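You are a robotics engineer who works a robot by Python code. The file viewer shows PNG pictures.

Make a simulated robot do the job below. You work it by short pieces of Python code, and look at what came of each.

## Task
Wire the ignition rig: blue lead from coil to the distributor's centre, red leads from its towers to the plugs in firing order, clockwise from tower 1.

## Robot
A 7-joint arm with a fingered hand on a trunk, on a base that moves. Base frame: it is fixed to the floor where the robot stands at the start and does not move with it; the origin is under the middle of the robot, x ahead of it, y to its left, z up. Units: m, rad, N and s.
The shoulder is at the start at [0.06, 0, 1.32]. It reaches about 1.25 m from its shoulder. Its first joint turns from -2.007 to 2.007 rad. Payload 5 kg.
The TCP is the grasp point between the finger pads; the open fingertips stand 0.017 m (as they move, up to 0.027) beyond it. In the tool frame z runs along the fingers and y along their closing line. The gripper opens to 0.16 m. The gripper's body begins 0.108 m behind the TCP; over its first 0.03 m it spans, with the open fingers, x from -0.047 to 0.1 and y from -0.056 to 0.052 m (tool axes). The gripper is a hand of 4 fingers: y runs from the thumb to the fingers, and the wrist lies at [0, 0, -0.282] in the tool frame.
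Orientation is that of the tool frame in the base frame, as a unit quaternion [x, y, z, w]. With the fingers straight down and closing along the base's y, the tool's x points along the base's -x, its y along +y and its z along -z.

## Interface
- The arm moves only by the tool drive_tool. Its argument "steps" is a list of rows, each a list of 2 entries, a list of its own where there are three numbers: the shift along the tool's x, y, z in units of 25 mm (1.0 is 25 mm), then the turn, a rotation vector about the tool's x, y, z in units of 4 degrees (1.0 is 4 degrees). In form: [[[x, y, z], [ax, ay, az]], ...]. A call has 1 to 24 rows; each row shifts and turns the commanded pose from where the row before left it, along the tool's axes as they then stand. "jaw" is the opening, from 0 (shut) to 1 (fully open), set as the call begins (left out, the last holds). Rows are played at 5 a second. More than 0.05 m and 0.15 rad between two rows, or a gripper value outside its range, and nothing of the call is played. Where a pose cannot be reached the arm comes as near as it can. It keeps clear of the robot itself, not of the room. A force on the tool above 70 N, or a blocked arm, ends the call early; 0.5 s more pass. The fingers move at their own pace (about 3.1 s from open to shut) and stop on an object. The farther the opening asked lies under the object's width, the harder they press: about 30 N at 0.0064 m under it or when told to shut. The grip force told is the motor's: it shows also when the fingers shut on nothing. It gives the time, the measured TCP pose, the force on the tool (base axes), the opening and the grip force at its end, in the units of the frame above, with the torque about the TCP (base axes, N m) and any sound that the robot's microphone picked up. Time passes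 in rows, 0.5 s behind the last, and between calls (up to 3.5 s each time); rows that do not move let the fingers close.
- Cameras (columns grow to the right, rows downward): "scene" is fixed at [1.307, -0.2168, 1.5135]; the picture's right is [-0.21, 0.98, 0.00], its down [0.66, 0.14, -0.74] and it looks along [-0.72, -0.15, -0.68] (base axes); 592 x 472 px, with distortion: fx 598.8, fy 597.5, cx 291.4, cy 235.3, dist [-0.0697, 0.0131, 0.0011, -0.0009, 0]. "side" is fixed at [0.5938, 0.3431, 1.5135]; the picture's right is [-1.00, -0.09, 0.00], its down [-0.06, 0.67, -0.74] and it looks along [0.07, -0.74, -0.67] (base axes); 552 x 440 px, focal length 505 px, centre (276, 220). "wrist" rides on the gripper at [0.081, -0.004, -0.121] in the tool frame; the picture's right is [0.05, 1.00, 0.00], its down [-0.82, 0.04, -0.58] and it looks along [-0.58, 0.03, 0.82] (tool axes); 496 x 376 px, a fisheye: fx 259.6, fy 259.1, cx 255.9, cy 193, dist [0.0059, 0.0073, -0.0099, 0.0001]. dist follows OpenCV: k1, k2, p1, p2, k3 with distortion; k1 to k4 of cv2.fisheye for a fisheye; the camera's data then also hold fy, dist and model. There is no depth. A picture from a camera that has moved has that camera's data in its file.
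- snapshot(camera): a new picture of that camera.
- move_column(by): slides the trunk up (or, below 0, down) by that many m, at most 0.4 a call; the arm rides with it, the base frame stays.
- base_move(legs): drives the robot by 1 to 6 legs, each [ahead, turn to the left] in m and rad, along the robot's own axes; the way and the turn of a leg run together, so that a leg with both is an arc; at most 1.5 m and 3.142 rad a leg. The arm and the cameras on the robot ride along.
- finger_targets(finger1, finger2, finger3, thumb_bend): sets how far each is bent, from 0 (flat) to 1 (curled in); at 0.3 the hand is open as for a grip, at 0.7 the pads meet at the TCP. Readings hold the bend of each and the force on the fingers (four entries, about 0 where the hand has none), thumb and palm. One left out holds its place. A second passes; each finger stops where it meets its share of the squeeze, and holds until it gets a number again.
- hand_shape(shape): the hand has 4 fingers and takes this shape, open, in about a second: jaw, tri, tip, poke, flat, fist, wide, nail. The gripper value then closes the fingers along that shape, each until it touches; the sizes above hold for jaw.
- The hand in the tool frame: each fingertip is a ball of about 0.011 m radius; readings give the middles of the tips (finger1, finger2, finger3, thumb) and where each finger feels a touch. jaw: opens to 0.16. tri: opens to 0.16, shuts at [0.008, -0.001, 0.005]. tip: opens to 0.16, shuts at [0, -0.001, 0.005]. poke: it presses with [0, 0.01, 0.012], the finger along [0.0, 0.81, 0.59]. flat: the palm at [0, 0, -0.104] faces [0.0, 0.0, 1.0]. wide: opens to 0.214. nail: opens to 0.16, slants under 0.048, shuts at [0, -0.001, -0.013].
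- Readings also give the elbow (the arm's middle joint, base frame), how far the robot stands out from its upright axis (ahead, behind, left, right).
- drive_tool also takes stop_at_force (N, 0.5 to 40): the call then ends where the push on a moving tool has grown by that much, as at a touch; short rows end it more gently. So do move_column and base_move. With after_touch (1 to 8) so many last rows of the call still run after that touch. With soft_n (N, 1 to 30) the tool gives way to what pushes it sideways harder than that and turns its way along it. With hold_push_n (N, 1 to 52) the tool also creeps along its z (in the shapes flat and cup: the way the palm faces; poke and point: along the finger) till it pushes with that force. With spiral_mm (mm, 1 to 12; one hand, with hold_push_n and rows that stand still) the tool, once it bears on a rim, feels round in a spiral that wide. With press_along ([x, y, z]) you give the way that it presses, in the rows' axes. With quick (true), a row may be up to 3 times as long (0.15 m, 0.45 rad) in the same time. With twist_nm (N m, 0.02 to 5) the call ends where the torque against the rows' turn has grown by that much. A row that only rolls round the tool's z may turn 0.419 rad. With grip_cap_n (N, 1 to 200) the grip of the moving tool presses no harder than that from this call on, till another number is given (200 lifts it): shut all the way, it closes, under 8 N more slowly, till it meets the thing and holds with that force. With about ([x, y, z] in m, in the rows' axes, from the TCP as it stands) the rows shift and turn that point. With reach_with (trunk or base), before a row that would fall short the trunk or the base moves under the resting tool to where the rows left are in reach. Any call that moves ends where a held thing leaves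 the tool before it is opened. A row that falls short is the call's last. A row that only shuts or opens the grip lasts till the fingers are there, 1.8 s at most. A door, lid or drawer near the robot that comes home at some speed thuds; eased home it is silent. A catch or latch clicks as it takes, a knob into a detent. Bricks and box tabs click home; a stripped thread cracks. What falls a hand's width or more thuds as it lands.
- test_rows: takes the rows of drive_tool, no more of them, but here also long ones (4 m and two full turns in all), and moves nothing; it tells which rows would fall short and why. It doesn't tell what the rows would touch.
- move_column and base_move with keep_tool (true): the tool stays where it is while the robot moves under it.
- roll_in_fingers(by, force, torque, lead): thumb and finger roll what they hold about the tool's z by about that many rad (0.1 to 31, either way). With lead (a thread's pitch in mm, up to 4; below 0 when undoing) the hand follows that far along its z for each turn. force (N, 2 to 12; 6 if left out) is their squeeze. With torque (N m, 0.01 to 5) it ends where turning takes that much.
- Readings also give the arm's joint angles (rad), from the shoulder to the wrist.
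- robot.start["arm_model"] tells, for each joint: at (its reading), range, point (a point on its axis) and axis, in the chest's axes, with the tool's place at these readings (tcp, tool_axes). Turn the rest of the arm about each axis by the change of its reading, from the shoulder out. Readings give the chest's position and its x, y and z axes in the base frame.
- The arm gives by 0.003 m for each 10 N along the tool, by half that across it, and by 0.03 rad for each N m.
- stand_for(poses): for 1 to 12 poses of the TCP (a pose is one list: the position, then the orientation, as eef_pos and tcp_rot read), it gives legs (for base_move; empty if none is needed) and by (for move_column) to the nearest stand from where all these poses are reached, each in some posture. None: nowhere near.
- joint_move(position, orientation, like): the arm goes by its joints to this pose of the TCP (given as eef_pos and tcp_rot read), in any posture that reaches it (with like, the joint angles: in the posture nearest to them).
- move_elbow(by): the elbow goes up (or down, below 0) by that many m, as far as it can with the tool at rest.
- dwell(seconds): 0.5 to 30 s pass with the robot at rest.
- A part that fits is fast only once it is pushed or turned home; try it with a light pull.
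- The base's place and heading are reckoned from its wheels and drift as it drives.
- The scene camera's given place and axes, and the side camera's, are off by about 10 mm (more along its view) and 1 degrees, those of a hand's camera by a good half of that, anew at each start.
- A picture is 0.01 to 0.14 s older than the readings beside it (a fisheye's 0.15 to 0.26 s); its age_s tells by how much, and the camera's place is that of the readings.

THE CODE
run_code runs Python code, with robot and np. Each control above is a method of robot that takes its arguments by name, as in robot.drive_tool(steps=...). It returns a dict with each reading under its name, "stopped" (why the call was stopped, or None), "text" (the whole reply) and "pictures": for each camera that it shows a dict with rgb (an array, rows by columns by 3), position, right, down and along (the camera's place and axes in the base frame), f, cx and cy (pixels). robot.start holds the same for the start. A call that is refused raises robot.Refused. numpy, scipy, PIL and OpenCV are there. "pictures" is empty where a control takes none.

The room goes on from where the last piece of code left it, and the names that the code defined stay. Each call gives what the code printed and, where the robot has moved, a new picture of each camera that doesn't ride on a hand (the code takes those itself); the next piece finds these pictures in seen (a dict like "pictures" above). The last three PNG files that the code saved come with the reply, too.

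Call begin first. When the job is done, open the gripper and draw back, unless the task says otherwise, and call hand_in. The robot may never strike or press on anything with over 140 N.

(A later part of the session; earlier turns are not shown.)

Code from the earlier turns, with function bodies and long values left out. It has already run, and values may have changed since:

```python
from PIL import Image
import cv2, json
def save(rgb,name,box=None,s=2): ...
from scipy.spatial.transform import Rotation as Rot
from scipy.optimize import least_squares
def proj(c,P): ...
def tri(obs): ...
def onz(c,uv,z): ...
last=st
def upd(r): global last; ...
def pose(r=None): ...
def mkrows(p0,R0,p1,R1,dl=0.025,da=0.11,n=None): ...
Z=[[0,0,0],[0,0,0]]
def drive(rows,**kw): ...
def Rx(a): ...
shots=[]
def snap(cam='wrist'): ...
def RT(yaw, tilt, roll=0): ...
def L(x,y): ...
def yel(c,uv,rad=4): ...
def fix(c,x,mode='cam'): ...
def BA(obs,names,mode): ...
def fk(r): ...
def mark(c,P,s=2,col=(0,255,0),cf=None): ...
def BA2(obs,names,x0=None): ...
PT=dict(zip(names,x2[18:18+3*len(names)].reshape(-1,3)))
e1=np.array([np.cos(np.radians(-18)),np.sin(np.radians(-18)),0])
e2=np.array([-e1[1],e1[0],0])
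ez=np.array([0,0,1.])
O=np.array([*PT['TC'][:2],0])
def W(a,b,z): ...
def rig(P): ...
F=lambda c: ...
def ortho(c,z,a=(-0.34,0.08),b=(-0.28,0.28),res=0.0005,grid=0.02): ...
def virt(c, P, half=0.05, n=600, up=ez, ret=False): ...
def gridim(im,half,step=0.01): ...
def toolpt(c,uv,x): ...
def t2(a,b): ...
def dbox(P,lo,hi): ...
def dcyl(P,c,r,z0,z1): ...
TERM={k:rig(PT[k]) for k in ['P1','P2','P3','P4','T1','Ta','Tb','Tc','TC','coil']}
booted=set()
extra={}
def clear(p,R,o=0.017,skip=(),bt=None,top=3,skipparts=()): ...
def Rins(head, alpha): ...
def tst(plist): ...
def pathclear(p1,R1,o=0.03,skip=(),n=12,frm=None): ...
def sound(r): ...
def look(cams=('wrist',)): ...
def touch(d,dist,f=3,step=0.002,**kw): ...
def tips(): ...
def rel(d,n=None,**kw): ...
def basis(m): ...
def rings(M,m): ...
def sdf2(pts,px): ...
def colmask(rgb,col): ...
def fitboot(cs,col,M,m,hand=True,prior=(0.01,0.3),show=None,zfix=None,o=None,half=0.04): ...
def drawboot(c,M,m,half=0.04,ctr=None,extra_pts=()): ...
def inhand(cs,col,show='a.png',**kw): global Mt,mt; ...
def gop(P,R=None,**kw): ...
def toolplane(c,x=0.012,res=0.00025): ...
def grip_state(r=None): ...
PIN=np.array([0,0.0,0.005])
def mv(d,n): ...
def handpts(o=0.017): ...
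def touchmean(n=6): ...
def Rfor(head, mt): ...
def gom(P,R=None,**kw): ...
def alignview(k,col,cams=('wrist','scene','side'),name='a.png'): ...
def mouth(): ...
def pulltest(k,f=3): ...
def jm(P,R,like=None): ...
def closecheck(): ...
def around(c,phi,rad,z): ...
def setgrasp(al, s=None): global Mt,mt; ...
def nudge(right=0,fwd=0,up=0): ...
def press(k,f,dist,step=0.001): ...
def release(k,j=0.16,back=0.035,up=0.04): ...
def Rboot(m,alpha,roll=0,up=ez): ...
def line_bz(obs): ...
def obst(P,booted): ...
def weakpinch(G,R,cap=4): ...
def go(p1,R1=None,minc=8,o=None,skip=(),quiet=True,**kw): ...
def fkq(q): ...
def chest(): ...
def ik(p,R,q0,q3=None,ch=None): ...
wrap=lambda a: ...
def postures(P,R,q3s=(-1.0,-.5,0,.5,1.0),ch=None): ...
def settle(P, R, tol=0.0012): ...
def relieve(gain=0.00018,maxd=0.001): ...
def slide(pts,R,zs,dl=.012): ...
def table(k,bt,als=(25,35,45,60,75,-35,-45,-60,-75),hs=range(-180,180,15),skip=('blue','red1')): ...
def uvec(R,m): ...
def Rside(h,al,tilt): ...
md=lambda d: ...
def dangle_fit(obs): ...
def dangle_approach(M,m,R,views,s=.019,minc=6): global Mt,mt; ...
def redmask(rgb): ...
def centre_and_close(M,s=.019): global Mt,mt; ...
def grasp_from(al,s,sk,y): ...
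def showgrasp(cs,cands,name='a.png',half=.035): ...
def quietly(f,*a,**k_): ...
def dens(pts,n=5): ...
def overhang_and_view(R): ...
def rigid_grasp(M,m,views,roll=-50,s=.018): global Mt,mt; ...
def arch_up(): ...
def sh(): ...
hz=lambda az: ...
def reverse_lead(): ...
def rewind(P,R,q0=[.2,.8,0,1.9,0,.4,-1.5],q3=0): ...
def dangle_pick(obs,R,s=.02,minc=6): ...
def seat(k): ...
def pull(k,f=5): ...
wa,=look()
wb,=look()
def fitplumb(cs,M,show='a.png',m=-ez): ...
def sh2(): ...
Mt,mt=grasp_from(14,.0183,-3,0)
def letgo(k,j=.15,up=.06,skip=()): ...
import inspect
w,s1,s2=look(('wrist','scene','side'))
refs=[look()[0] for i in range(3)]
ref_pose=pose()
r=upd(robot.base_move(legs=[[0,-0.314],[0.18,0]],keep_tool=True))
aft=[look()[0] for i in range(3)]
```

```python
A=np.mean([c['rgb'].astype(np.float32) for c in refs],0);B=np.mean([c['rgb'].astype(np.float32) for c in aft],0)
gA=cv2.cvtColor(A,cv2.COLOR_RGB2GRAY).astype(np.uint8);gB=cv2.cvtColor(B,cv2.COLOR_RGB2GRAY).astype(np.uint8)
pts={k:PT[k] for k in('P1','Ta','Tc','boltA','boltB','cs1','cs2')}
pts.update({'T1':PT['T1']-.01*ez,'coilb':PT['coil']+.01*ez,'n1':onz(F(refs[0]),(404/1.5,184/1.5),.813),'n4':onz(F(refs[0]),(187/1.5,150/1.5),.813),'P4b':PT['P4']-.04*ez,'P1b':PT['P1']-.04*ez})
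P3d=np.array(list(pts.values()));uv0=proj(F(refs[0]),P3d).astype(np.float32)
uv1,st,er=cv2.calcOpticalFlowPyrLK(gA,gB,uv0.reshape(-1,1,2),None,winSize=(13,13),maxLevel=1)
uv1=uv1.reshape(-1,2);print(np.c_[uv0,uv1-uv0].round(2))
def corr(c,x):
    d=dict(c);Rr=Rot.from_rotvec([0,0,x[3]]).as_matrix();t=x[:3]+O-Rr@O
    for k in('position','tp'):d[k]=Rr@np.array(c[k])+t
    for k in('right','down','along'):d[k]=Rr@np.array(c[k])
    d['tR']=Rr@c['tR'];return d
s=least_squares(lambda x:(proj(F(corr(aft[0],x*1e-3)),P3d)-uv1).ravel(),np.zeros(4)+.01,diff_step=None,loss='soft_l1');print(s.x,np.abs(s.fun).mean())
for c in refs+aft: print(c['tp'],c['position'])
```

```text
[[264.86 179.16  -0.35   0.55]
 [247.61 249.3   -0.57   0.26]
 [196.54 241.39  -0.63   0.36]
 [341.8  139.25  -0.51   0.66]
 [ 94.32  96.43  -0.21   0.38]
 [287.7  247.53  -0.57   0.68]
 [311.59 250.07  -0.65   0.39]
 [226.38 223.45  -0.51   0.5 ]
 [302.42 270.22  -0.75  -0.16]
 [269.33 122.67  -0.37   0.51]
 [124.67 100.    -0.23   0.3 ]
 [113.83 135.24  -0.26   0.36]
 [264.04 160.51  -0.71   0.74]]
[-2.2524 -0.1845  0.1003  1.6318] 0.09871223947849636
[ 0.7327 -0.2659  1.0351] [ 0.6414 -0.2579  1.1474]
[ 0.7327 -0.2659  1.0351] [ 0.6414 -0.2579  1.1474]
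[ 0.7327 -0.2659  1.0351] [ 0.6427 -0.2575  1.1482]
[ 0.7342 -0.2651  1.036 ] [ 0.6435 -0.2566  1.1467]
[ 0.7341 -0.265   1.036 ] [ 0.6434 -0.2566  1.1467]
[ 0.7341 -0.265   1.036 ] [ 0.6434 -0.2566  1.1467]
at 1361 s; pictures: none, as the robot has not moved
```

```python
Tt=np.array([-.0015,-.0005,0])
def pose(r=None):
    r=r or last
    return np.array(r['eef_pos'],float)+Tt,Rot.from_quat(r['tcp_rot']).as_matrix()
def snap(cam='wrist'):
    c=robot.snapshot(camera=cam)['pictures'][cam]
    if cam=='wrist': c['position']=np.array(c['position'])+Tt
    c['tp'],c['tR']=pose(); c['name']=cam; shots.append(c); c['id']=len(shots)-1
    return c
for j in robot.start['arm_model']['joints'] if 'joints' in robot.start['arm_model'] else [robot.start['arm_model']]: print(j)
print(rig(extra['red2'][0])[::3].round(3) if np.abs(extra['red2'][0][:,0]).mean()>.4 else extra['red2'][0][::3].round(3))
hs=range(-180,180,15)
table('Tc',booted,als=(-10,0,10,20),skip=('red1','red2','red3','red4'))
table('Tb',booted|{'Tc'},als=(-10,0,10,20),skip=('red1','red2','red3','red4'))
table('Ta',booted|{'Tc','Tb'},als=(-10,0,10,20),skip=('blue','red1','red2','red3','red4'))
for nm,G in (('red2',W(-.42,.055,.71)),('red3',W(-.423,-.048,.706)),('red4',W(-.425,-.152,.70))):
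    print(nm);print('     '+''.join(f'{h:5d}' for h in hs))
    for al in(-20,-10,0,10,20):
        print(f'{al:4d} '+''.join((lambda v:f'{int(v):5d}' if v>-3 else '    .')(clear(G-Rins(h,al)@PIN,Rins(h,al),.03,skip=('red1','red2','red3','red4'))[0][0]) for h in hs))
```

```text
{'at': [1.15803, 0.60371, 0.45239, 1.9888, -0.42638, 0.64176, -1.99893], 'range': [[-1.95477, 1.95477], [-0.31416, 2.70526], [-2.56563, 2.56563], [0.03491, 2.56563], [-2.86234, 2.86234], [-2.00713, 2.00713], [-3.00197, 3.00197]], 'point': [[0.0599, 0.0002, -0.0999], [0.0599, 0.0002, 0.0001], [0.094, -0.0777, 0.1234], [0.2037, -0.2811, 0.389], [0.3053, -0.3471, 0.2945], [0.4761, -0.425, 0.0436], [0.4761, -0.4249, -0.0264]], 'axis': [[0.0, -0.0001, -1.0], [0.916, 0.4012, 0.0], [0.2277, -0.5199, 0.8233], [0.6795, 0.6905, 0.2481], [0.545, -0.2485, -0.8008], [0.4155, 0.9096, 0.0005], [0.0006, 0.0002, -1.0]], 'slides': [False, False, False, False, False, False, False], 'tcp': [0.4763, -0.4249, -0.2382], 'tool_axes': [[-1.0, 0.0003, -0.0006], [0.0003, 1.0, 0.0002], [0.0006, 0.0002, -1.0]]}
[[-0.105 -0.035  0.925]
 [-0.162 -0.017  0.892]
 [-0.217  0.     0.862]
 [-0.267  0.015  0.84 ]
 [-0.31   0.028  0.821]
 [-0.35   0.04   0.805]
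 [-0.38   0.046  0.778]
 [-0.404  0.051  0.753]
 [-0.416  0.054  0.732]
 [-0.42   0.055  0.711]
 [-0.42   0.055  0.69 ]]
Tc booted ['P2', 'P3', 'P4', 'T1', 'TC', 'coil']
      -180 -165 -150 -135 -120 -105  -90  -75  -60  -45  -30  -15    0   15   30   45   60   75   90  105  120  135  150  165
 -10     .    .    .    .    .    .    .    .    .    .    .    .    .    .    .    .    0    .    .   -1   11    2    .    .
   0     .    .    .    .    .    .    .   -2    .    .    .    .    .    .    .    .    .    .    .    .    .    .    .    .
  10     .    .    .    .    .    .    .    .    .    .    .    .    .    .    .    .    1    .   12    .    9    1   -2    .
  20     .    .    .    .    .    .    .    .    .    .    .    .    .    .    .    .    1    .   12    .   10    4    0    .
Tb booted ['P2', 'P3', 'P4', 'T1', 'TC', 'Tc', 'coil']
      -180 -165 -150 -135 -120 -105  -90  -75  -60  -45  -30  -15    0   15   30   45   60   75   90  105  120  135  150  165
 -10     .    .    .    .    .    .    .    .    .    .    .    .    .    .    .    .    .    .    .    .    .    .    .   -2
   0     .    .    .    .    .    .    .    .    .    .    .    .    .    .    .    .    .    .    .    .    .    .    .    .
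  10     2    .    .    .    .    .    .    .    .    .    .    .    .    .    .    .    .    .    .    .    .    .    1    .
  20     3   11    7   -2    .    .    .    .    .    .    .    .    .    .    .    .    .    .    .    .    .    .    3    .
Ta booted ['P2', 'P3', 'P4', 'T1', 'TC', 'Tb', 'Tc', 'coil']
      -180 -165 -150 -135 -120 -105  -90  -75  -60  -45  -30  -15    0   15   30   45   60   75   90  105  120  135  150  165
 -10     .    .    .    .    0    9   16    3    1    .    .    .    .    .    .    .    .    2   10    0    .    .    .    .
   0     .    .   -2    .   -2    7   14    5    .    .    .    .    .    .    .    .    .    5   14    0   -2    .   -2    .
  10     .    .    .    .    1   10   16    9    0    .    .    .    .    .    .    .    .    0   11   -2    .    .    .    .
  20     .    .    .    .    3   12   17   10    4    .    .    .    .    .    .    .    .    .    4    .    .    .    .    .
red2
      -180 -165 -150 -135 -120 -105  -90  -75  -60  -45  -30  -15    0   15   30   45   60   75   90  105  120  135  150  165
 -20     .    0    0    .    .    .    .    0   10   23   39   50   39   12    .    .    .    .    .    .    .    .    .    .
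 -10     9   13   12    3    .    .    .   -2    5   17   31   33   33    8    .    .    .    .    .    .    .    .    .    .
   0    20    3    .    .    .    .    .    .    .    .    .    3   26   30   22   10    0    .    .    .    0   10   20   20
  10     3    .    .    .    .    .    .    .    .    .    .    8   34   46   31   17    5   -2    .    .    .    3    3    3
  20     .    .    .    .    .    .    .    .    .    .    .   12   39   54   39   23   10    0    .    .    .    .    .    .
red3
      -180 -165 -150 -135 -120 -105  -90  -75  -60  -45  -30  -15    0   15   30   45   60   75   90  105  120  135  150  165
 -20     .    .    .    .    .    .    .    2   13   26   42   48   43   16    .    .    .    .    .    .    .    .    .    .
 -10    12   11    9    6   -1    .    .    0    8   20   32   30   30   12    .    .    .    .    .    .    .    .    .    0
   0    16    7    .    .    .    .    .    .    .    .    .    7   29   29   25   13    3   -2    .   -2    3   13   16   16
  10     0    0    .    .    .    .    .    .    .    .    .   12   38   48   34   20    8    0    .    .   -1    0    0    0
  20     .    .    .    .    .    .    .    .    .    .    .   16   43   58   42   26   13    2    .    .    .    .    .    .
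red4
      -180 -165 -150 -135 -120 -105  -90  -75  -60  -45  -30  -15    0   15   30   45   60   75   90  105  120  135  150  165
 -20     .    .    .    .    .    .   -2    4   15   28   44   44   44   21    1    .    .    .    .    .    .    .    .    .
 -10    11    7    5    6    0    .   -2    2   10   22   27   25   25   16   -2    .    .    .    .    .    .    .    .    2
   0    10   10    .    .    .    .    .    .    .    .    .   10   31   27   23   15    5    0   -2    0    5   12   10   10
  10     .    .    .    .    .    .    .    .    .    .   -2   16   41   47   36   22   10    2   -2    .    0    .    .    .
  20     .    .    .    .    .    .    .    .    .    .    1   21   47   60   44   28   15    4   -2    .    .    .    .    .
at 1361 s; pictures: none, as the robot has not moved
```

```python
N={k:TERM[k]+np.array([0,0,.026]) for k in TERM}
def pol(k,phi,rho,z): return around(TERM[k],phi,rho,z)
path2=[(pol('P2',164,.33,.71),180,8),(pol('P2',164,.335,.90),180,10),(pol('P2',170,.29,1.06),180,25),(pol('P2',200,.27,1.12),205,30),(pol('P2',240,.25,1.12),250,30),(pol('P2',270,.22,1.12),295,30),(pol('P2',300,.17,1.09),350,25),(pol('P2',335,.125,1.05),405,20),(pol('P2',360,.105,.99),450,12),(PT['Tc']+.007*ez,450,10)]
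def follow(path,q0,q3,ch=None,verbose=True):
    q=np.array(q0,float);out=[]
    for i,(P,h,al) in enumerate(path):
        if i==0: seq=[(P,h,al)]
        else:
            P0,h0,a0=path[i-1];seq=[(P0+(P-P0)*t,h0+(h-h0)*t,a0+(al-a0)*t) for t in np.linspace(0,1,9)[1:]]
        for P_,h_,a_ in seq:
            R=Rins(h_,a_);s=ik(P_-R@PIN,R,q,q3,ch)
            if s is None: print('fail',i);return
            q=s[0]
        out.append(q)
        if verbose:print(i,rig(P).round(2),h,q.round(2),s[1].round(2))
    return out
for q3 in(-.4,0,.4):
  for q0 in([0,.5,q3,2.4,0,-.6,1.5],):
    print('q3',q3);follow(path2,q0,q3)
```

```text
q3 -0.4
0 [-0.42  0.06  0.71] 180 [-0.56  1.35 -0.4   2.27 -1.   -0.54  2.9 ] [-0.31  0.28  1.39]
1 [-0.43  0.06  0.9 ] 180 [-0.48  0.84 -0.4   2.5  -1.64 -0.33  3.36] [-0.38  0.19  1.62]
2 [-0.39  0.02  1.06] 180 [-0.33  0.53 -0.4   2.31 -2.9  -0.8   4.44] [-0.46  0.1   1.73]
3 [-0.36 -0.13  1.12] 205 [-0.16  0.49 -0.4   2.18 -3.31 -0.93  4.17] [-0.47  0.05  1.74]
4 [-0.23 -0.25  1.12] 250 [-0.07  0.56 -0.4   2.04 -3.65 -0.68  3.63] [-0.44  0.03  1.72]
5 [-0.11 -0.25  1.12] 295 [-0.06  0.58 -0.4   1.99 -3.77 -0.32  3.04] [-0.43  0.03  1.72]
6 [-0.02 -0.18  1.09] 350 [-0.01  0.66 -0.4   1.9  -2.09 -0.32  0.52] [-0.4   0.01  1.69]
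7 [ 0.01 -0.09  1.05] 405 [-0.02  0.81 -0.4   1.69 -2.18 -0.73 -0.21] [-0.35  0.02  1.64]
8 [-0.   -0.03  0.99] 450 [-0.1   0.95 -0.4   1.54 -2.42 -0.87 -0.67] [-0.31  0.05  1.58]
9 [-0.   -0.04  0.94] 450 [-0.11  1.03 -0.4   1.53 -2.39 -0.8  -0.69] [-0.29  0.06  1.55]
q3 0
0 [-0.42  0.06  0.71] 180 [-0.08  1.25  0.    2.27 -0.05 -0.24  1.7 ] [-0.25  0.07  1.44]
1 [-0.43  0.06  0.9 ] 180 [-0.08  0.78  0.    2.5  -2.74 -0.04  4.4 ] [-0.36  0.06  1.64]
2 [-0.39  0.02  1.06] 180 [ 0.02  0.5   0.    2.31 -3.16 -0.77  4.7 ] [-0.46  0.02  1.74]
3 [-0.36 -0.13  1.12] 205 [ 0.18  0.45  0.    2.18 -3.5  -0.97  4.37] [-0.48 -0.02  1.75]
4 [-0.23 -0.25  1.12] 250 [ 0.25  0.53  0.    2.04 -3.91 -0.79  3.85] [-0.46 -0.04  1.73]
5 [-0.11 -0.25  1.12] 295 [ 0.26  0.55  0.    1.99 -4.19 -0.46  3.37] [-0.45 -0.05  1.72]
6 [-0.02 -0.18  1.09] 350 [ 0.3   0.62  0.    1.9  -2.84 -0.19  1.16] [-0.43 -0.07  1.7 ]
7 [ 0.01 -0.09  1.05] 405 [ 0.27  0.77  0.    1.69 -2.57 -0.58  0.05] [-0.37 -0.07  1.65]
8 [-0.   -0.03  0.99] 450 [ 0.16  0.9   0.    1.54 -2.84 -0.75 -0.39] [-0.32 -0.04  1.6 ]
9 [-0.   -0.04  0.94] 450 [ 0.15  0.98  0.    1.53 -2.87 -0.68 -0.37] [-0.3  -0.04  1.56]
q3 0.4
0 [-0.42  0.06  0.71] 180 [ 0.4   1.35  0.4   2.27  0.98 -0.52  0.41] [-0.28 -0.15  1.39]
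1 [-0.43  0.06  0.9 ] 180 [ 0.31  0.84  0.4   2.5   1.66 -0.3  -0.07] [-0.35 -0.08  1.62]
2 [-0.39  0.02  1.06] 180 [ 0.38  0.53  0.4   2.31  2.87 -0.8  -1.32] [-0.47 -0.06  1.73]
3 [-0.36 -0.13  1.12] 205 [ 0.52  0.49  0.4   2.18  2.61 -1.05 -1.74] [-0.5  -0.09  1.74]
4 [-0.23 -0.25  1.12] 250 [ 0.58  0.56  0.4   2.04  2.17 -0.94 -2.28] [-0.48 -0.12  1.72]
5 [-0.11 -0.25  1.12] 295 [ 0.58  0.58  0.4   1.99  1.86 -0.63 -2.77] [-0.47 -0.13  1.72]
6 [-0.02 -0.18  1.09] 350 [ 0.61  0.66  0.4   1.9   2.37 -0.24 -4.16] [-0.45 -0.15  1.69]
7 [ 0.01 -0.09  1.05] 405 [ 0.55  0.81  0.4   1.69  3.18 -0.51 -5.82] [-0.4  -0.16  1.64]
8 [-0.   -0.03  0.99] 450 [ 0.43  0.95  0.4   1.54  2.97 -0.74 -6.33] [-0.34 -0.14  1.58]
9 [-0.   -0.04  0.94] 450 [ 0.42  1.03  0.4   1.53  2.87 -0.68 -6.26] [-0.32 -0.14  1.55]
at 1361 s; pictures: none, as the robot has not moved
```

```python
drive([Z]*2,jaw=.2)
gop(W(-.38,.03,1.0),Rins(-40,5))
gop(W(-.43,.03,.92),Rins(-110,10));wa,=look()
gop(W(-.44,.055,.86),Rins(-180,8));wb,s2=look(('wrist','side'))
Image.fromarray(np.hstack([wa['rgb'],wb['rgb']])).resize((1984,752),Image.LANCZOS).save('a.png')
```

```text
at [-0.3617  0.0271  1.0008] err 18.6mm 5.0deg clr (109.8, 'nail', 'P2') F [0.4, 0.3, -0.5] q [-0.138, 0.494, -0.103, 2.559, -0.264, 0.026, -0.648] elb [-0.47  0.06  1.74]  {'text': "clock: 1365.9\neef_pos: [0.5881, -0.1897, 1.0058]\ntcp_rot: [0.446, 0.894, -0.021, 0.037]\ncontact_force: [0.4, 0.3, -0.5]\nft_torque: [-0.01, 0.03, -0.01]\nopening: 0.0325\nfinger_force: 0.1\nshape: tip\nbend: [0.01, 0.62, 0.01, 0.62]\nfinger forces: [0.0, 0.0, 0.0, 0.1, 0.0, 0.0]\nfingertips: [[0.0299, 0.1258, -0.0153], [-0.0006, 0.0261, 0.006], [-0.03, 0.1249, -0.014], [0.0005, -0.028, 0.0046]]\njoint angles: [-0.138, 0.494, -0.103, 2.559, -0.264, 0.026, -0.648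]\nelbow: [0.4959, -0.1271, 1.7418]\nout of reach, approached as far as the arm can: row 8 (row 8: joint 4 at its end (1 is at the shoulder); short by 0.02 m and 0.087 rad)\njoints allow a turn about the tool's z of: [5.411, -3.491]\ntrunk travel left (down, up): [-0.677, 0.313]\nrobot x, y, heading: [0.1748, -0.0531, -0.316]\nstands out: [0.55, 0.31, 0.35, 0.35]\nchest position: [0.1732, -0.0556, 1.322]\nchest axes: [[0.9509, -0.3096, -0.0003], [0.3096, 0.9509, -0.0005], [0.0004, 0.0004, 1.0]]", 'clock': 1365.9, 'eef_pos': [0.5881, -0.1897, 1.0058], 'tcp_rot': [0.446, 0.894, -0.021, 0.037], 'contact_force': [0.4, 0.3, -0.5], 'ft_torque': [-0.01, 0.03, -0.01], 'opening': 0.0325, 'finger_force': 0.1, 'shape': 'tip', 'bend': [0.01, 0.62, 0.01, 0.62], 'finger forces': [0.0, 0.0, 0.0, 0.1, 0.0, 0.0], 'fingertips': [[0.0299, 0.1258, -0.0153], [-0.0006, 0.0261, 0.006], [-0.03, 0.1249, -0.014], [0.0005, -0.028, 0.0046]], 'joint angles': [-0.138, 0.494, -0.103, 2.559, -0.264, 0.026, -0.648], 'elbow': [0.4959, -0.1271, 1.7418], 'out of reach, approached as far as the arm can': 'row 8 (row 8: joint 4 at its end (1 is at the shoulder); short by 0.02 m and 0.087 rad)', 'trunk travel left (down, up)': [-0.677, 0.313], 'robot x, y, heading': [0.1748, -0.0531, -0.316], 'stands out': [0.55, 0.31, 0.35, 0.35], 'chest position': [0.1732, -0.0556, 1.322], 'chest axes': [[0.9509, -0.3096, -0.0003], [0.3096, 0.9509, -0.0005], [0.0004, 0.0004, 1.0]]}
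Traceback (most recent call last):
  File "code168", line 2, in <module>
    gop(W(-.38,.03,1.0),Rins(-40,5))
    ~~~^^^^^^^^^^^^^^^^^^^^^^^^^^^^^
  File "code23", line 5, in gop
    return go(P-R@PIN,R,**kw)
  File "code63", line 13, in go
    if e>8: raise Exception('not reached')
            ^^^^^^^^^^^^^^^^^^^^^^^^^^^^^^
Exception: not reached
at 1366 s; pictures: scene, side
```

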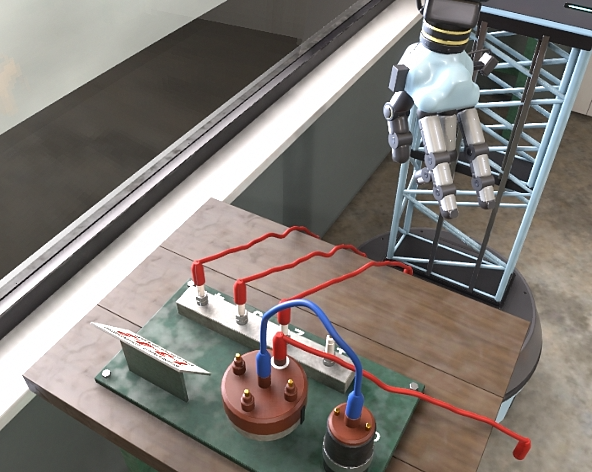

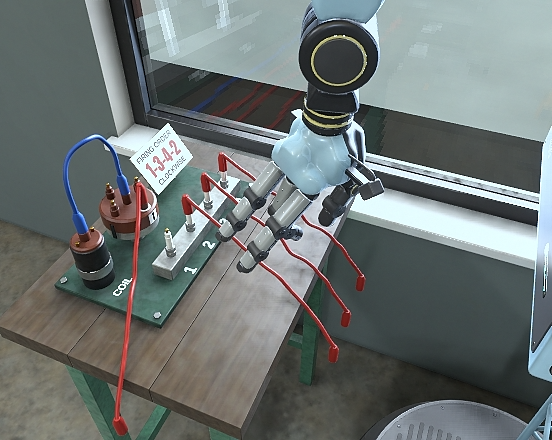

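```python
_sound=sound
def sound(r):
    d=_sound(r) or {}
    keep=('heard','stopped')
    return {k:v for k,v in d.items() if k.startswith('heard') or k.startswith('out of reach') or 'sound' in k}
gop(W(-.33,.03,.98),Rins(-100,10))
gop(W(-.40,.03,.87),Rins(-110,15));wa,=look()
gop(W(-.44,.055,.83),Rins(-180,12));wb,s2=look(('wrist','side'))
Image.fromarray(np.hstack([wa['rgb'],wb['rgb']])).resize((1984,752),Image.LANCZOS).save('a.png')
```

```text
at [-0.3296  0.0307  0.9814] err 1.6mm 0.3deg clr (103.2, 'i1', 'red2') F [-0.3, -0.5, -0.4] q [-0.468, 0.625, -0.379, 2.414, 0.293, 0.199, 0.035] elb [-0.44  0.16  1.71]  
at [-0.4002  0.0289  0.8692] err 1.3mm 0.4deg clr (19.8, 'i1', 'red2') F [-0.6, 0.1, 0.4] q [-0.456, 0.906, -0.255, 2.445, 0.443, -0.044, 0.185] elb [-0.35  0.2   1.6 ]  
at [-0.4388  0.0546  0.8307] err 1.5mm 0.1deg clr (19.1, 'i1', 'red2') F [-0.9, 0.1, 1.2] q [0.016, 0.977, 0.093, 2.428, 0.927, -0.087, 0.696] elb [-0.3   0.03  1.57]
at 1374 s; pictures: scene, side, a.png
```

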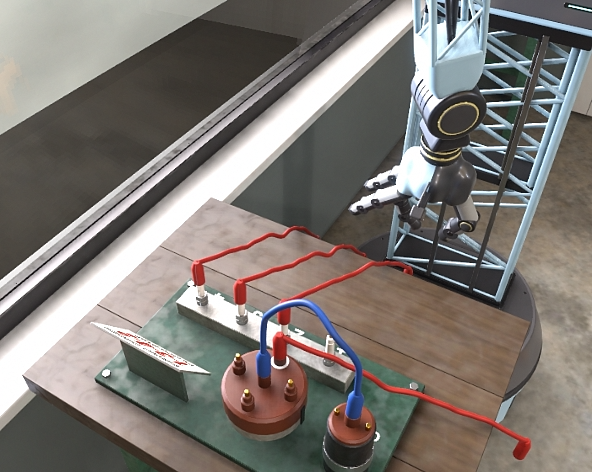

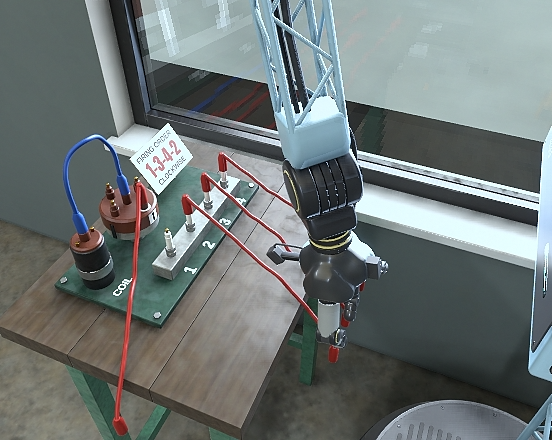

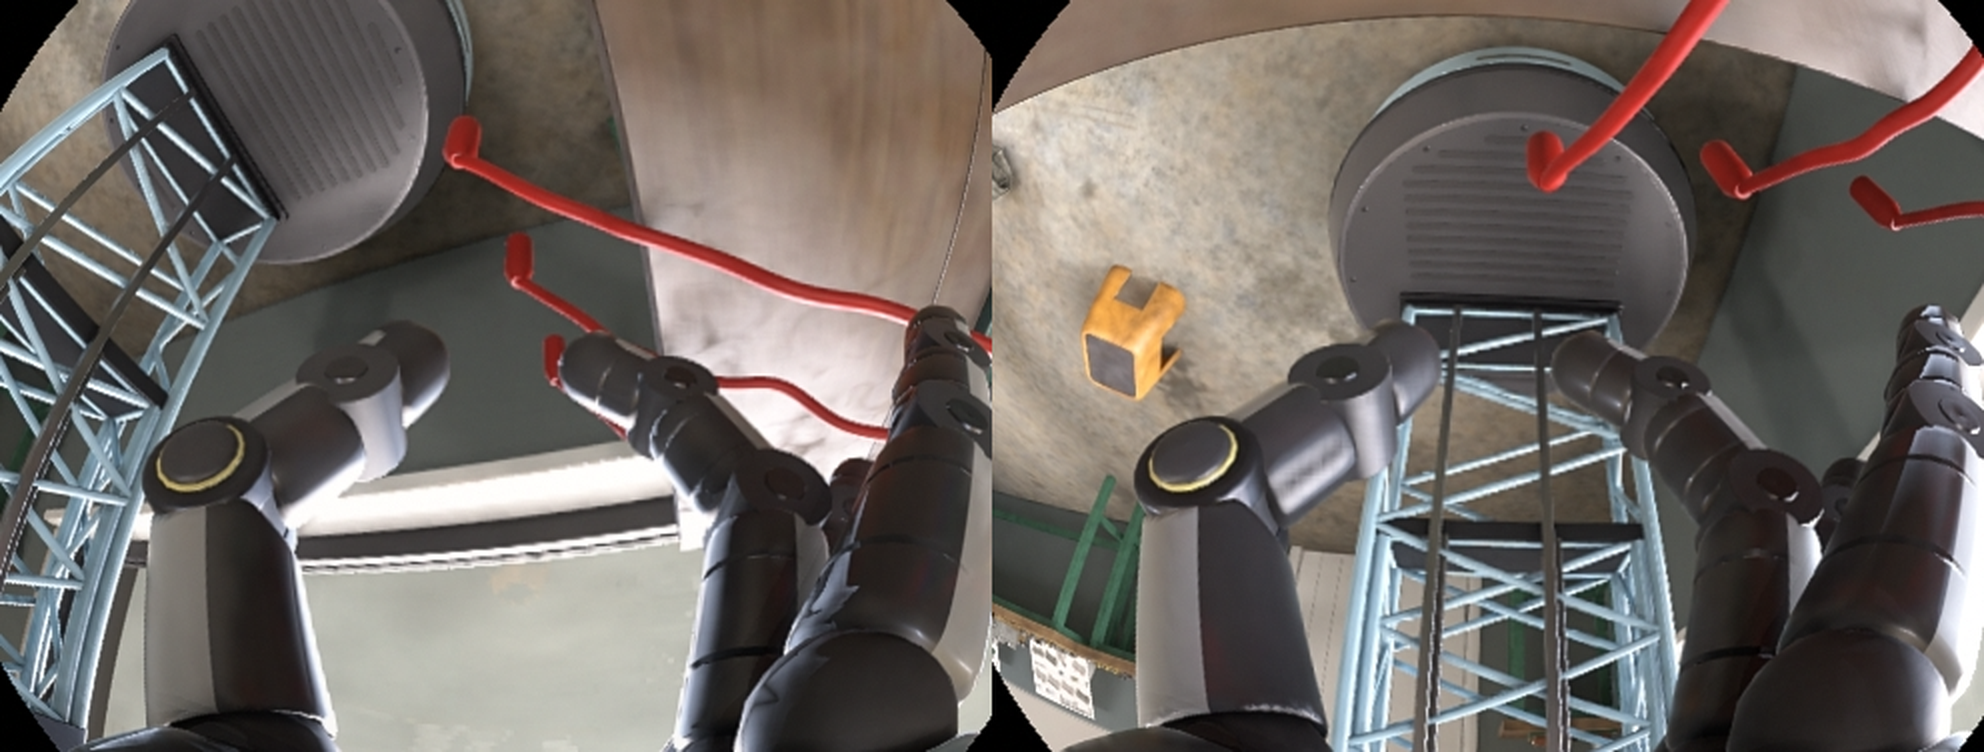

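```python
obsN={'red2':[(wa,(459,160)),(wb,(1550,182))],'red3':[(wa,(517,280)),(wb,(1741,191))],'red4':[(wa,(553,380)),(wb,(1895,222))]}
NK={}
for k,o in obsN.items():
    P,e=tri([(F(c),L(*uv)) for c,uv in o]);NK[k]=rig(P);print(k,rig(P),e, 'side px',proj(F(s2),P))
M2=fitplumb([wa,wb],W(*NK['red2'])-.039*ez,show='b.png');print(rig(M2))
def cable_from(k,pk,neck):
    n0=N[pk];t=(-.35-n0[0])/(neck[0]-n0[0]);E=n0+(neck-n0)*t;E[2]=.806
    pts=[n0,n0+(E-n0)*.33-[0,0,.008],n0+(E-n0)*.66-[0,0,.008],E,E+(neck-E)*.5+[0,0,.008],neck,neck-[0,0,.038]]
    extra[k]=(dens(np.array(pts),6),.005)
cable_from('red2','P2',NK['red2']);cable_from('red3','P3',NK['red3']);cable_from('red4','P4',NK['red4'])
ims=[]
for c in(wa,wb):
    im=cv2.resize(c['rgb'],None,fx=2,fy=2,interpolation=cv2.INTER_CUBIC)
    for k in('red2','red3','red4'):
        for uv in proj(F(c),np.array([W(*p) for p in extra[k][0]])):cv2.circle(im,(int(uv[0]*2+.5),int(uv[1]*2+.5)),2,(0,255,0),-1)
    for uv in proj(F(c),np.array([W(-.35,b,.8) for b in np.arange(-.3,.25,.02)])):cv2.circle(im,(int(uv[0]*2+.5),int(uv[1]*2+.5)),2,(0,255,255),-1)
    ims.append(im)
Image.fromarray(np.hstack(ims)).save('a.png')
G=M2+.02*ez
ex2=extra['red2'];extra['red2']=(ex2[0][:-9],.004)
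for al in(-5,0,5,10):
    for h in(120,135,150,165,180,195):
        print(al,h,clear(G-Rins(h,al)@PIN,Rins(h,al),.032))
```

```text
red2 [-0.4242  0.0354  0.7364] [0.4, 0.4] side px [[334.5477 345.5915]]
red3 [-0.4222 -0.0533  0.7277] [0.2, 0.3] side px [[347.6539 310.6283]]
red4 [-0.4267 -0.1625  0.717 ] [0.4, 0.6] side px [[364.7558 274.7346]]
[-0.4242  0.0353  0.6985]
-5 120 [(-29.3, 'i3', 'table'), (-14.6, 'i1', 'table'), (-6.6, 'i3', 'red2')]
-5 135 [(-23.1, 'i3', 'table'), (2.6, 'i1', 'table'), (8.2, 'i3', 'red2')]
-5 150 [(-14.9, 'i3', 'table'), (21.3, 'i3', 'red2'), (25.8, 'palm', 'red2')]
-5 165 [(3.1, 'i3', 'table'), (27.2, 't', 'red3'), (27.4, 'palm', 'red2')]
-5 180 [(18.9, 't', 'red3'), (23.4, 'i3', 'table'), (24.3, 't', 'red2')]
-5 195 [(16.4, 't', 'red3'), (19.9, 't', 'red2'), (22.4, 'palm', 'red2')]
0 120 [(4.4, 't', 'table'), (14.6, 't', 'red2'), (26.2, 'ttip', 'red2')]
0 135 [(14.1, 't', 'table'), (18.9, 't', 'red2'), (28.6, 'ttip', 'red2')]
0 150 [(8.6, 'i1', 'red3'), (19.9, 'cam', 'red2'), (23.3, 't', 'red2')]
0 165 [(-8.8, 'i1', 'red3'), (13.1, 'cam', 'red2'), (27.7, 't', 'red2')]
0 180 [(-15.0, 'i1', 'red3'), (16.7, 'i3', 'red3'), (19.9, 'cam', 'red2')]
0 195 [(-3.2, 'i3', 'red3'), (2.4, 'i1', 'red3'), (5.9, 'i1', 'table')]
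5 120 [(1.9, 't', 'table'), (13.3, 't', 'red2'), (20.7, 'cam', 'red3')]
5 135 [(10.6, 't', 'table'), (18.1, 't', 'red2'), (20.8, 'cam', 'table')]
5 150 [(5.7, 'i1', 'red3'), (12.7, 'cam', 'red2'), (20.6, 'cam', 'table')]
5 165 [(-10.6, 'i1', 'red3'), (1.2, 'cam', 'red2'), (20.6, 'cam', 'table')]
5 180 [(-14.2, 'i1', 'red3'), (11.9, 'cam', 'red2'), (16.5, 'i3', 'red3')]
5 195 [(-3.5, 'i3', 'red3'), (3.1, 'i1', 'table'), (6.9, 'i1', 'red3')]
10 120 [(-0.5, 't', 'table'), (6.9, 't', 'red2'), (7.9, 'cam', 'red3')]
10 135 [(7.2, 't', 'table'), (11.8, 'cam', 'table'), (12.8, 'cam', 'red3')]
10 150 [(3.1, 'i1', 'red3'), (8.2, 'cam', 'red2'), (11.8, 'cam', 'table')]
10 165 [(-11.9, 'i1', 'red3'), (-8.9, 'cam', 'red2'), (11.8, 'cam', 'table')]
10 180 [(-9.2, 'i1', 'red3'), (6.5, 'cam', 'red2'), (11.8, 'cam', 'table')]
10 195 [(-3.5, 'i3', 'red3'), (0.7, 'i1', 'table'), (5.5, 'i1', 'red2')]
at 1374 s; pictures: b.png, a.png
```

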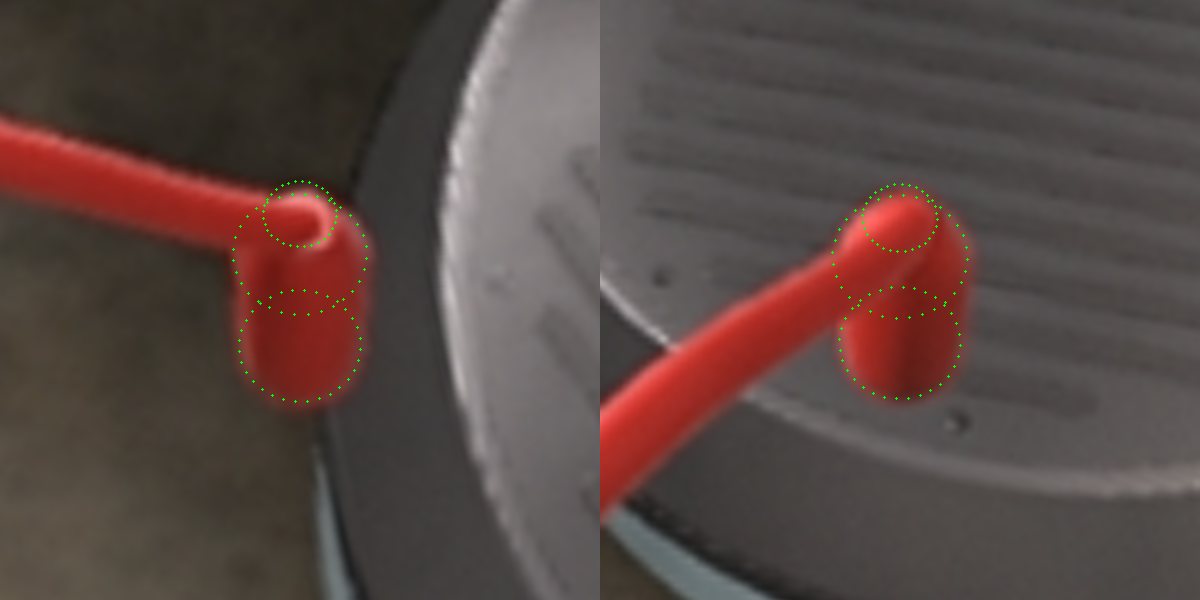

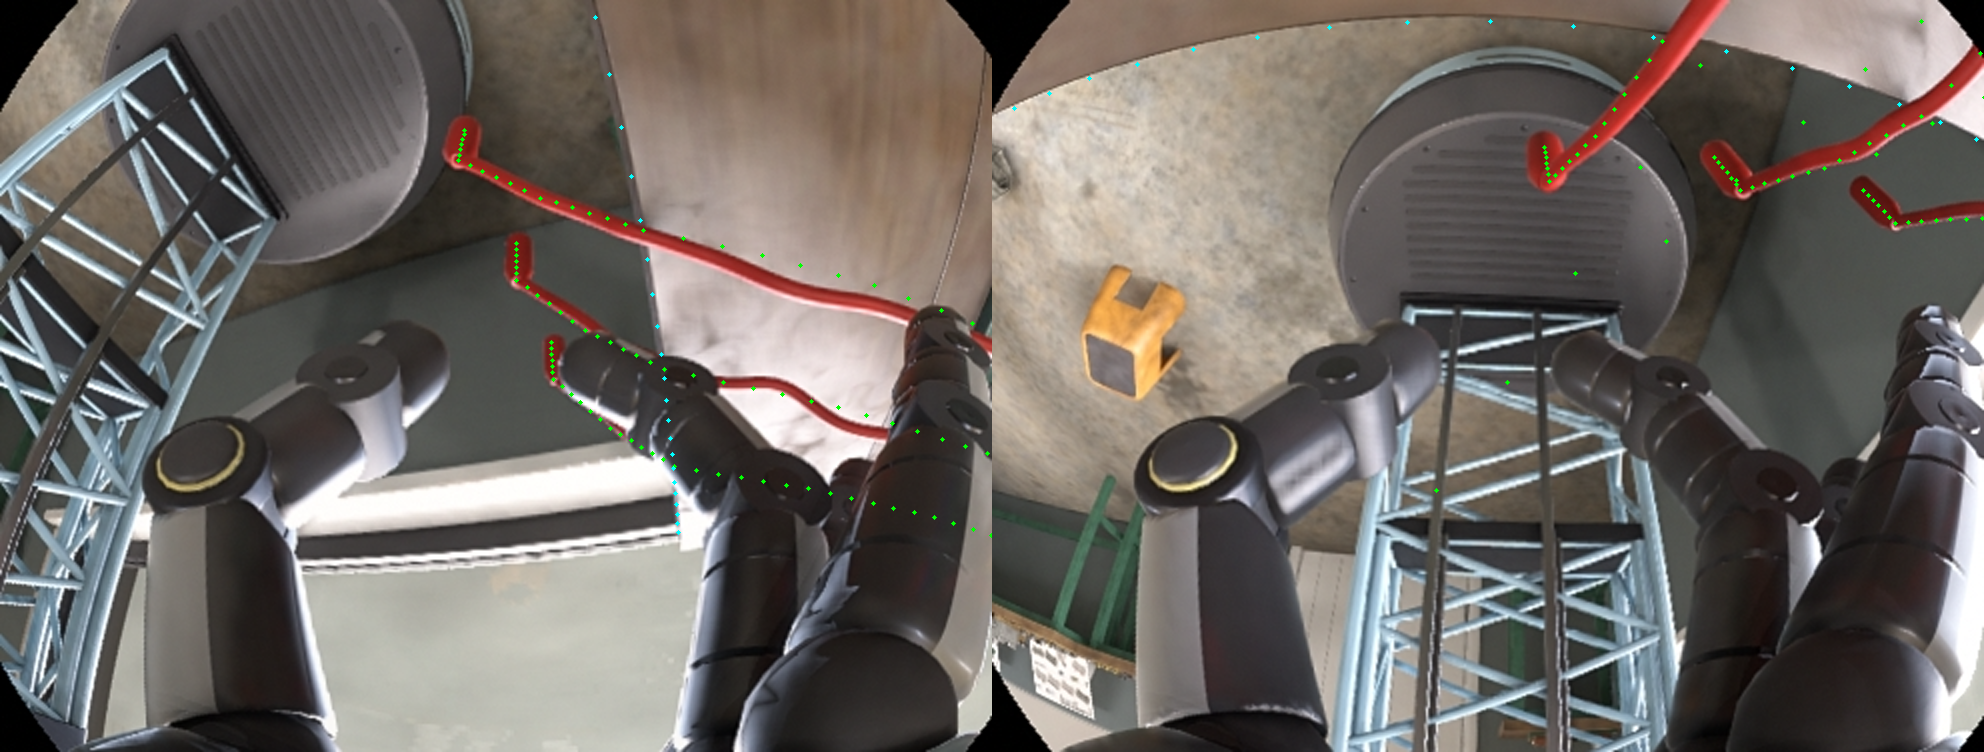

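```python
R=Rins(142,9)
print(clear(G-R@PIN,R,.032))
gop(W(-.43,.04,.84),R)
M,off=dangle_pick([(wa,(459,160)),(wb,(1550,182))],R,s=.02,minc=4)
```

```text
[(12.8, 't', 'table'), (13.6, 'cam', 'table'), (14.7, 'i1', 'red3')]
at [-0.43   0.039  0.84 ] err 1.0mm 0.4deg clr (41.3, 'i1', 'red3') F [-0.5, -0.3, 0.3] q [0.443, 1.014, 0.38, 2.473, 1.016, -0.3, 1.051] elb [-0.33 -0.15  1.55]  
neck [-0.4242  0.0354  0.7364] [0.4, 0.4]
mouth [-0.4242  0.0353  0.6985]
at [-0.4257  0.0376  0.767 ] err 3.1mm 0.5deg clr (12.1, 'ttip', 'red2') F [0.8, 1.2, -0.5] q [0.475, 1.199, 0.377, 2.368, 0.913, -0.38, 1.07] elb [-0.31 -0.18  1.46]  
at [-0.4245  0.0341  0.7386] err 1.3mm 0.4deg clr (11.1, 'ttip', 'red2') F [-1.0, 0.7, 0.2] q [0.504, 1.272, 0.377, 2.327, 0.86, -0.414, 1.084] elb [-0.3  -0.19  1.43]  
at [-0.4239  0.0353  0.7223] err 1.6mm 0.6deg clr (12.1, 't', 'table') F [0.3, -0.1, -0.3] q [0.499, 1.311, 0.375, 2.3, 0.843, -0.435, 1.086] elb [-0.3  -0.19  1.41]  
  settle err [-0.8  0.2 -2. ]
mouth [-0.4237  0.0364  0.7001]
boot grip pt in tool [-0.2 -0.1  4.7]
  t 1385.0 op 0.014 F 6.2 [0.0, 5.1, 0.0, 0.1, 5.2, 0.0] tips [[30.1, 94.8, 4.7], [-0.2, 17.9, 5.7], [-29.6, 96.4, 4.1], [0.1, -18.9, 4.4]] touch [None, [-1.7, 8.5, 6.1], None, [-0.7, -7.4, 5.2]] 
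touch mean [[-2.2, 9.2, 5.9], [-0.3, -8.2, 4.0]] sd 0.33 op 0.014 ff [0.0, 5.0, 0.0, 0.0, 5.2, 0.1]
boot offset outward (mm) ~ 2.4
at 1389 s; pictures: scene, side, a.png, b.png
```

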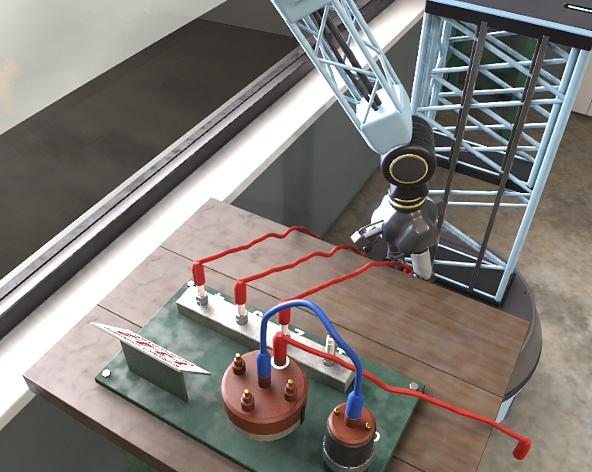

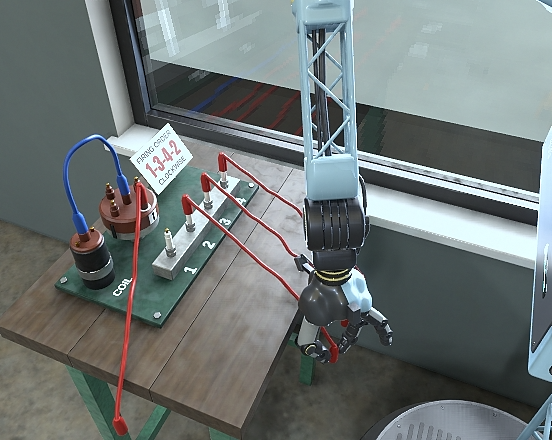

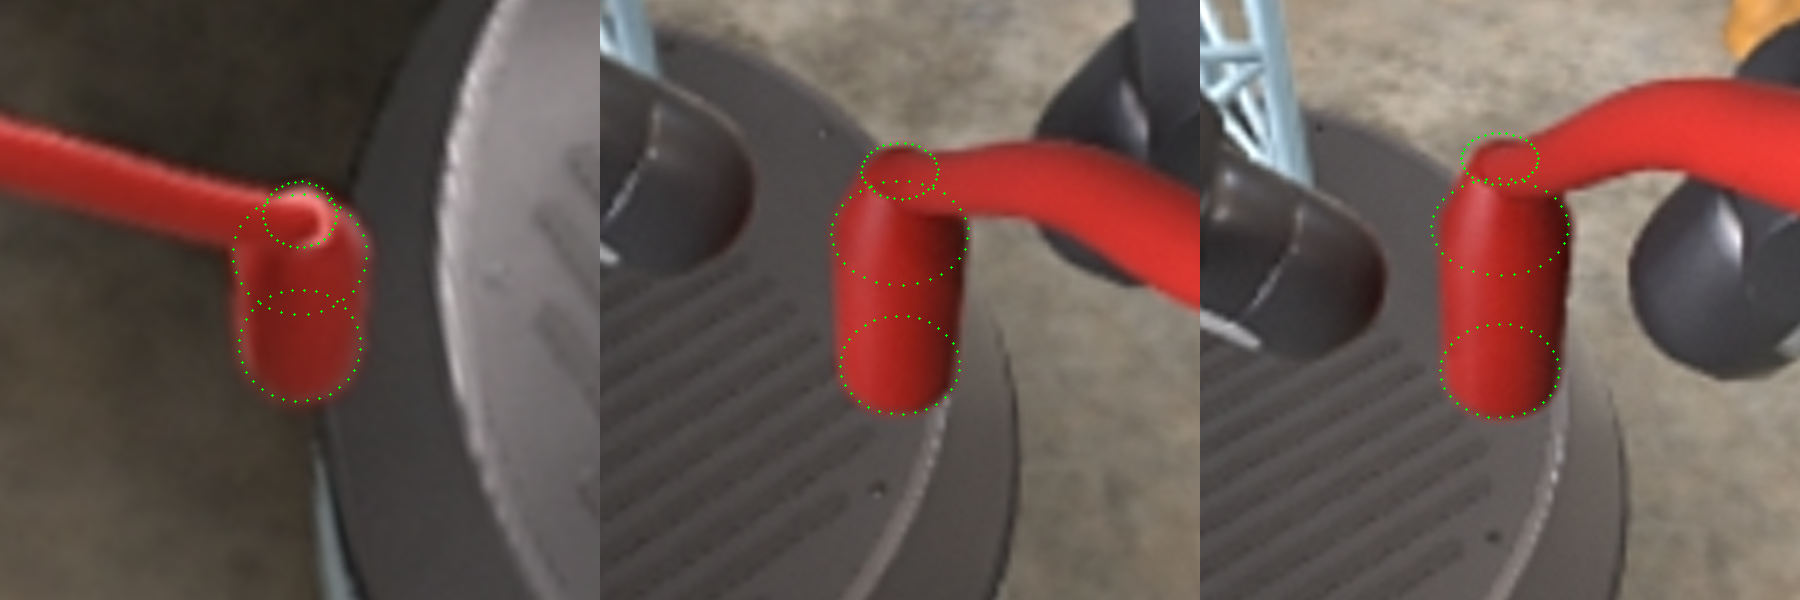

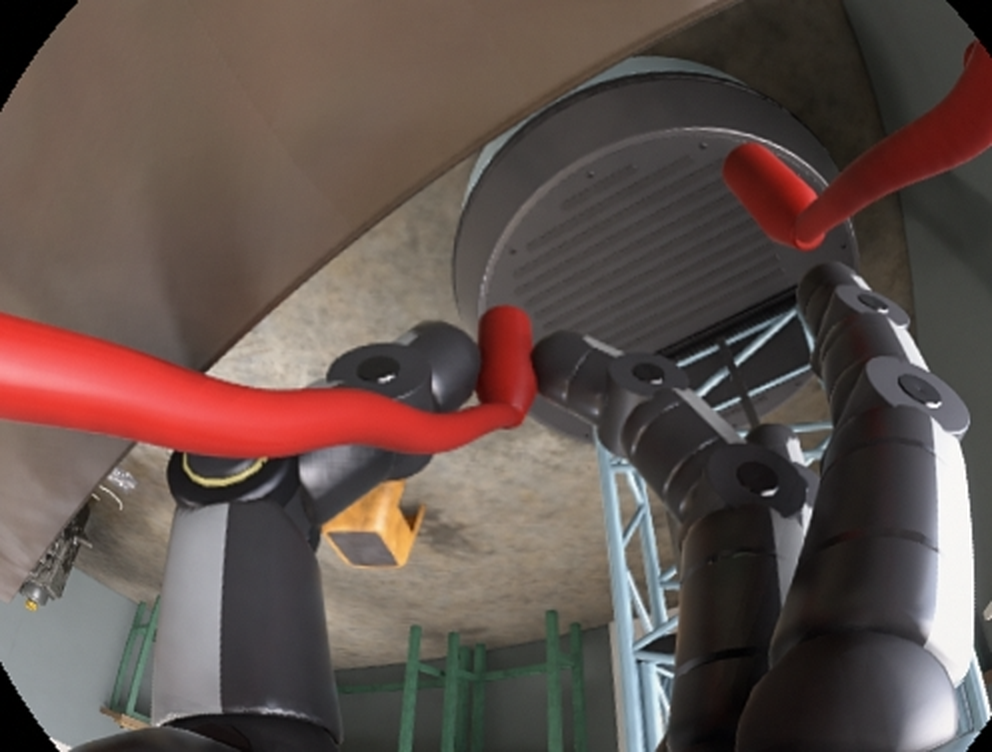

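```python
def regrip(dx,dz=0,j=.17):
    global Mt,mt
    drive([Z]*2,jaw=j);drive([Z]*2)
    p,R=pose();drive(mkrows(p,R,p+R@np.array([dx,0,dz]),R,n=2));drive([Z]*3)
    return closecheck()
off=regrip(-.0021)
w,=look();save(w['rgb'],'b.png')
```

```text
t 1395.0 op 0.0133 F 6.2 [0.0, 5.1, 0.0, 0.0, 4.9, 0.0] tips [[29.4, 95.3, 3.5], [-0.5, 15.1, 6.0], [-30.1, 94.9, 3.6], [-0.2, -19.1, 3.3]] touch [None, [-1.4, 8.4, 5.8], None, [1.4, -9.6, 4.5]] 
touch mean [[-1.0, 8.3, 5.8], [2.2, -9.3, 4.1]] sd 0.34 op 0.0133 ff [0.0, 5.1, 0.0, 0.0, 5.0, 0.1]
boot offset outward (mm) ~ -1.2
at 1399 s; pictures: scene, side, b.png
```

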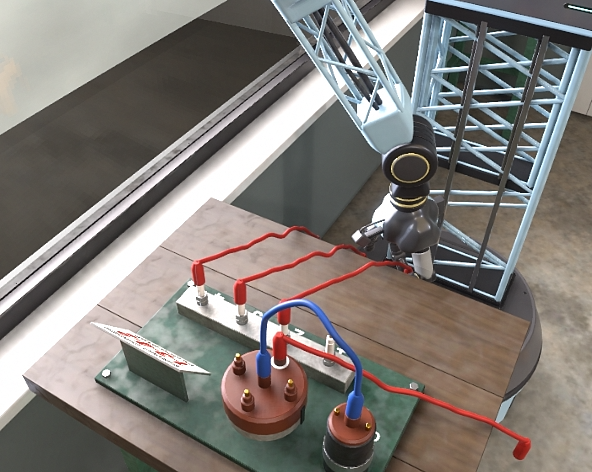

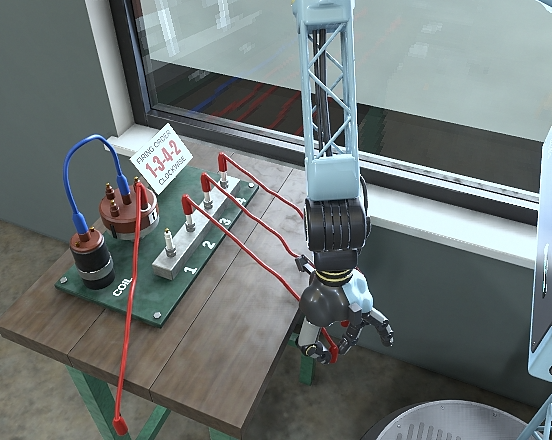

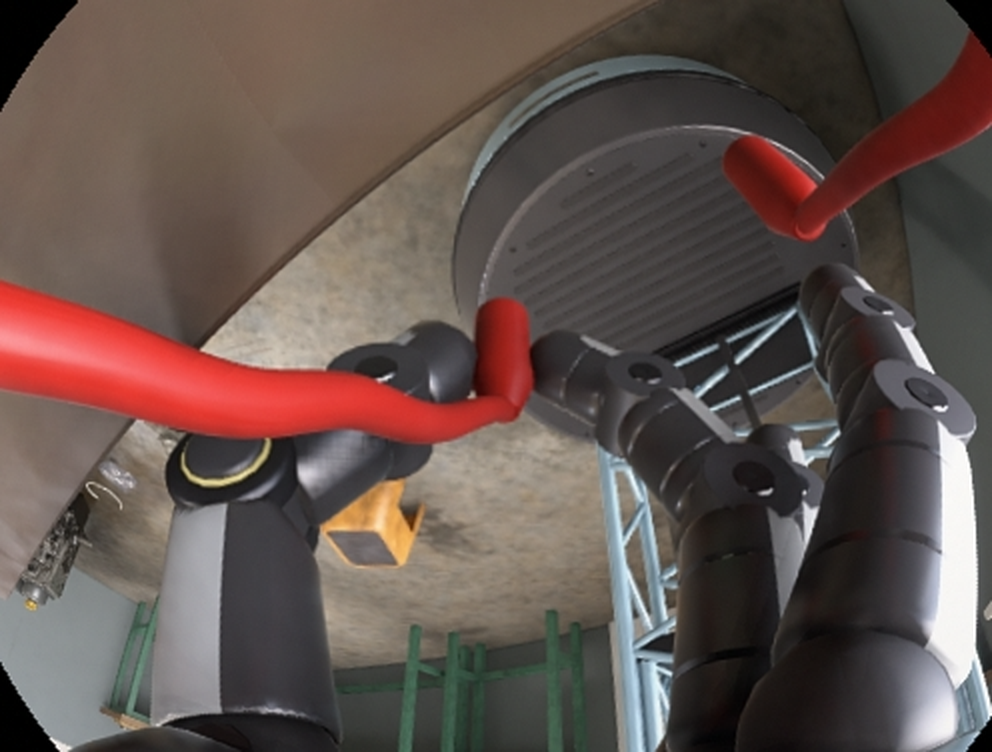

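```python
off=regrip(.0007)
def rowsfor(path,start=None,dl=.02,da=.13):
    p0,R0=start or pose();rows=[]
    for P,h,al in path:
        R=Rins(h,al);p=P-R@PIN;rows+=mkrows(p0,R0,p,R,dl,da);p0,R0=p,R
    return rows
path2=[(pol('P2',167,.327,.82),145,12),(pol('P2',167,.325,.92),165,18),(pol('P2',170,.29,1.06),180,28),(pol('P2',200,.26,1.13),205,32),(pol('P2',240,.24,1.14),250,32),(pol('P2',270,.22,1.14),295,30),(pol('P2',300,.17,1.09),350,25),(pol('P2',335,.125,1.05),405,20),(pol('P2',360,.105,.99),450,12),(PT['Tc']+.007*ez,450,10)]
rows=rowsfor(path2,dl=.5,da=.7);print(len(rows))
t=robot.test_rows(steps=rows);print(t['text'].split('fingertips')[0])
```

```text
t 1404.6 op 0.0127 F 5.7 [0.0, 5.1, 0.0, 0.0, 5.1, 0.1] tips [[30.0, 95.1, 4.4], [0.4, 15.8, 6.4], [-29.5, 95.4, 4.0], [-0.1, -20.4, 3.4]] touch [None, [-1.6, 6.5, 6.0], None, [0.9, -9.3, 4.0]] 
touch mean [[-0.8, 7.1, 6.0], [1.1, -9.1, 3.8]] sd 0.3 op 0.0127 ff [0.1, 5.2, 0.0, 0.1, 5.0, 0.1]
boot offset outward (mm) ~ -0.2
15
every row is in reach
at 1408 s; pictures: scene, side
```

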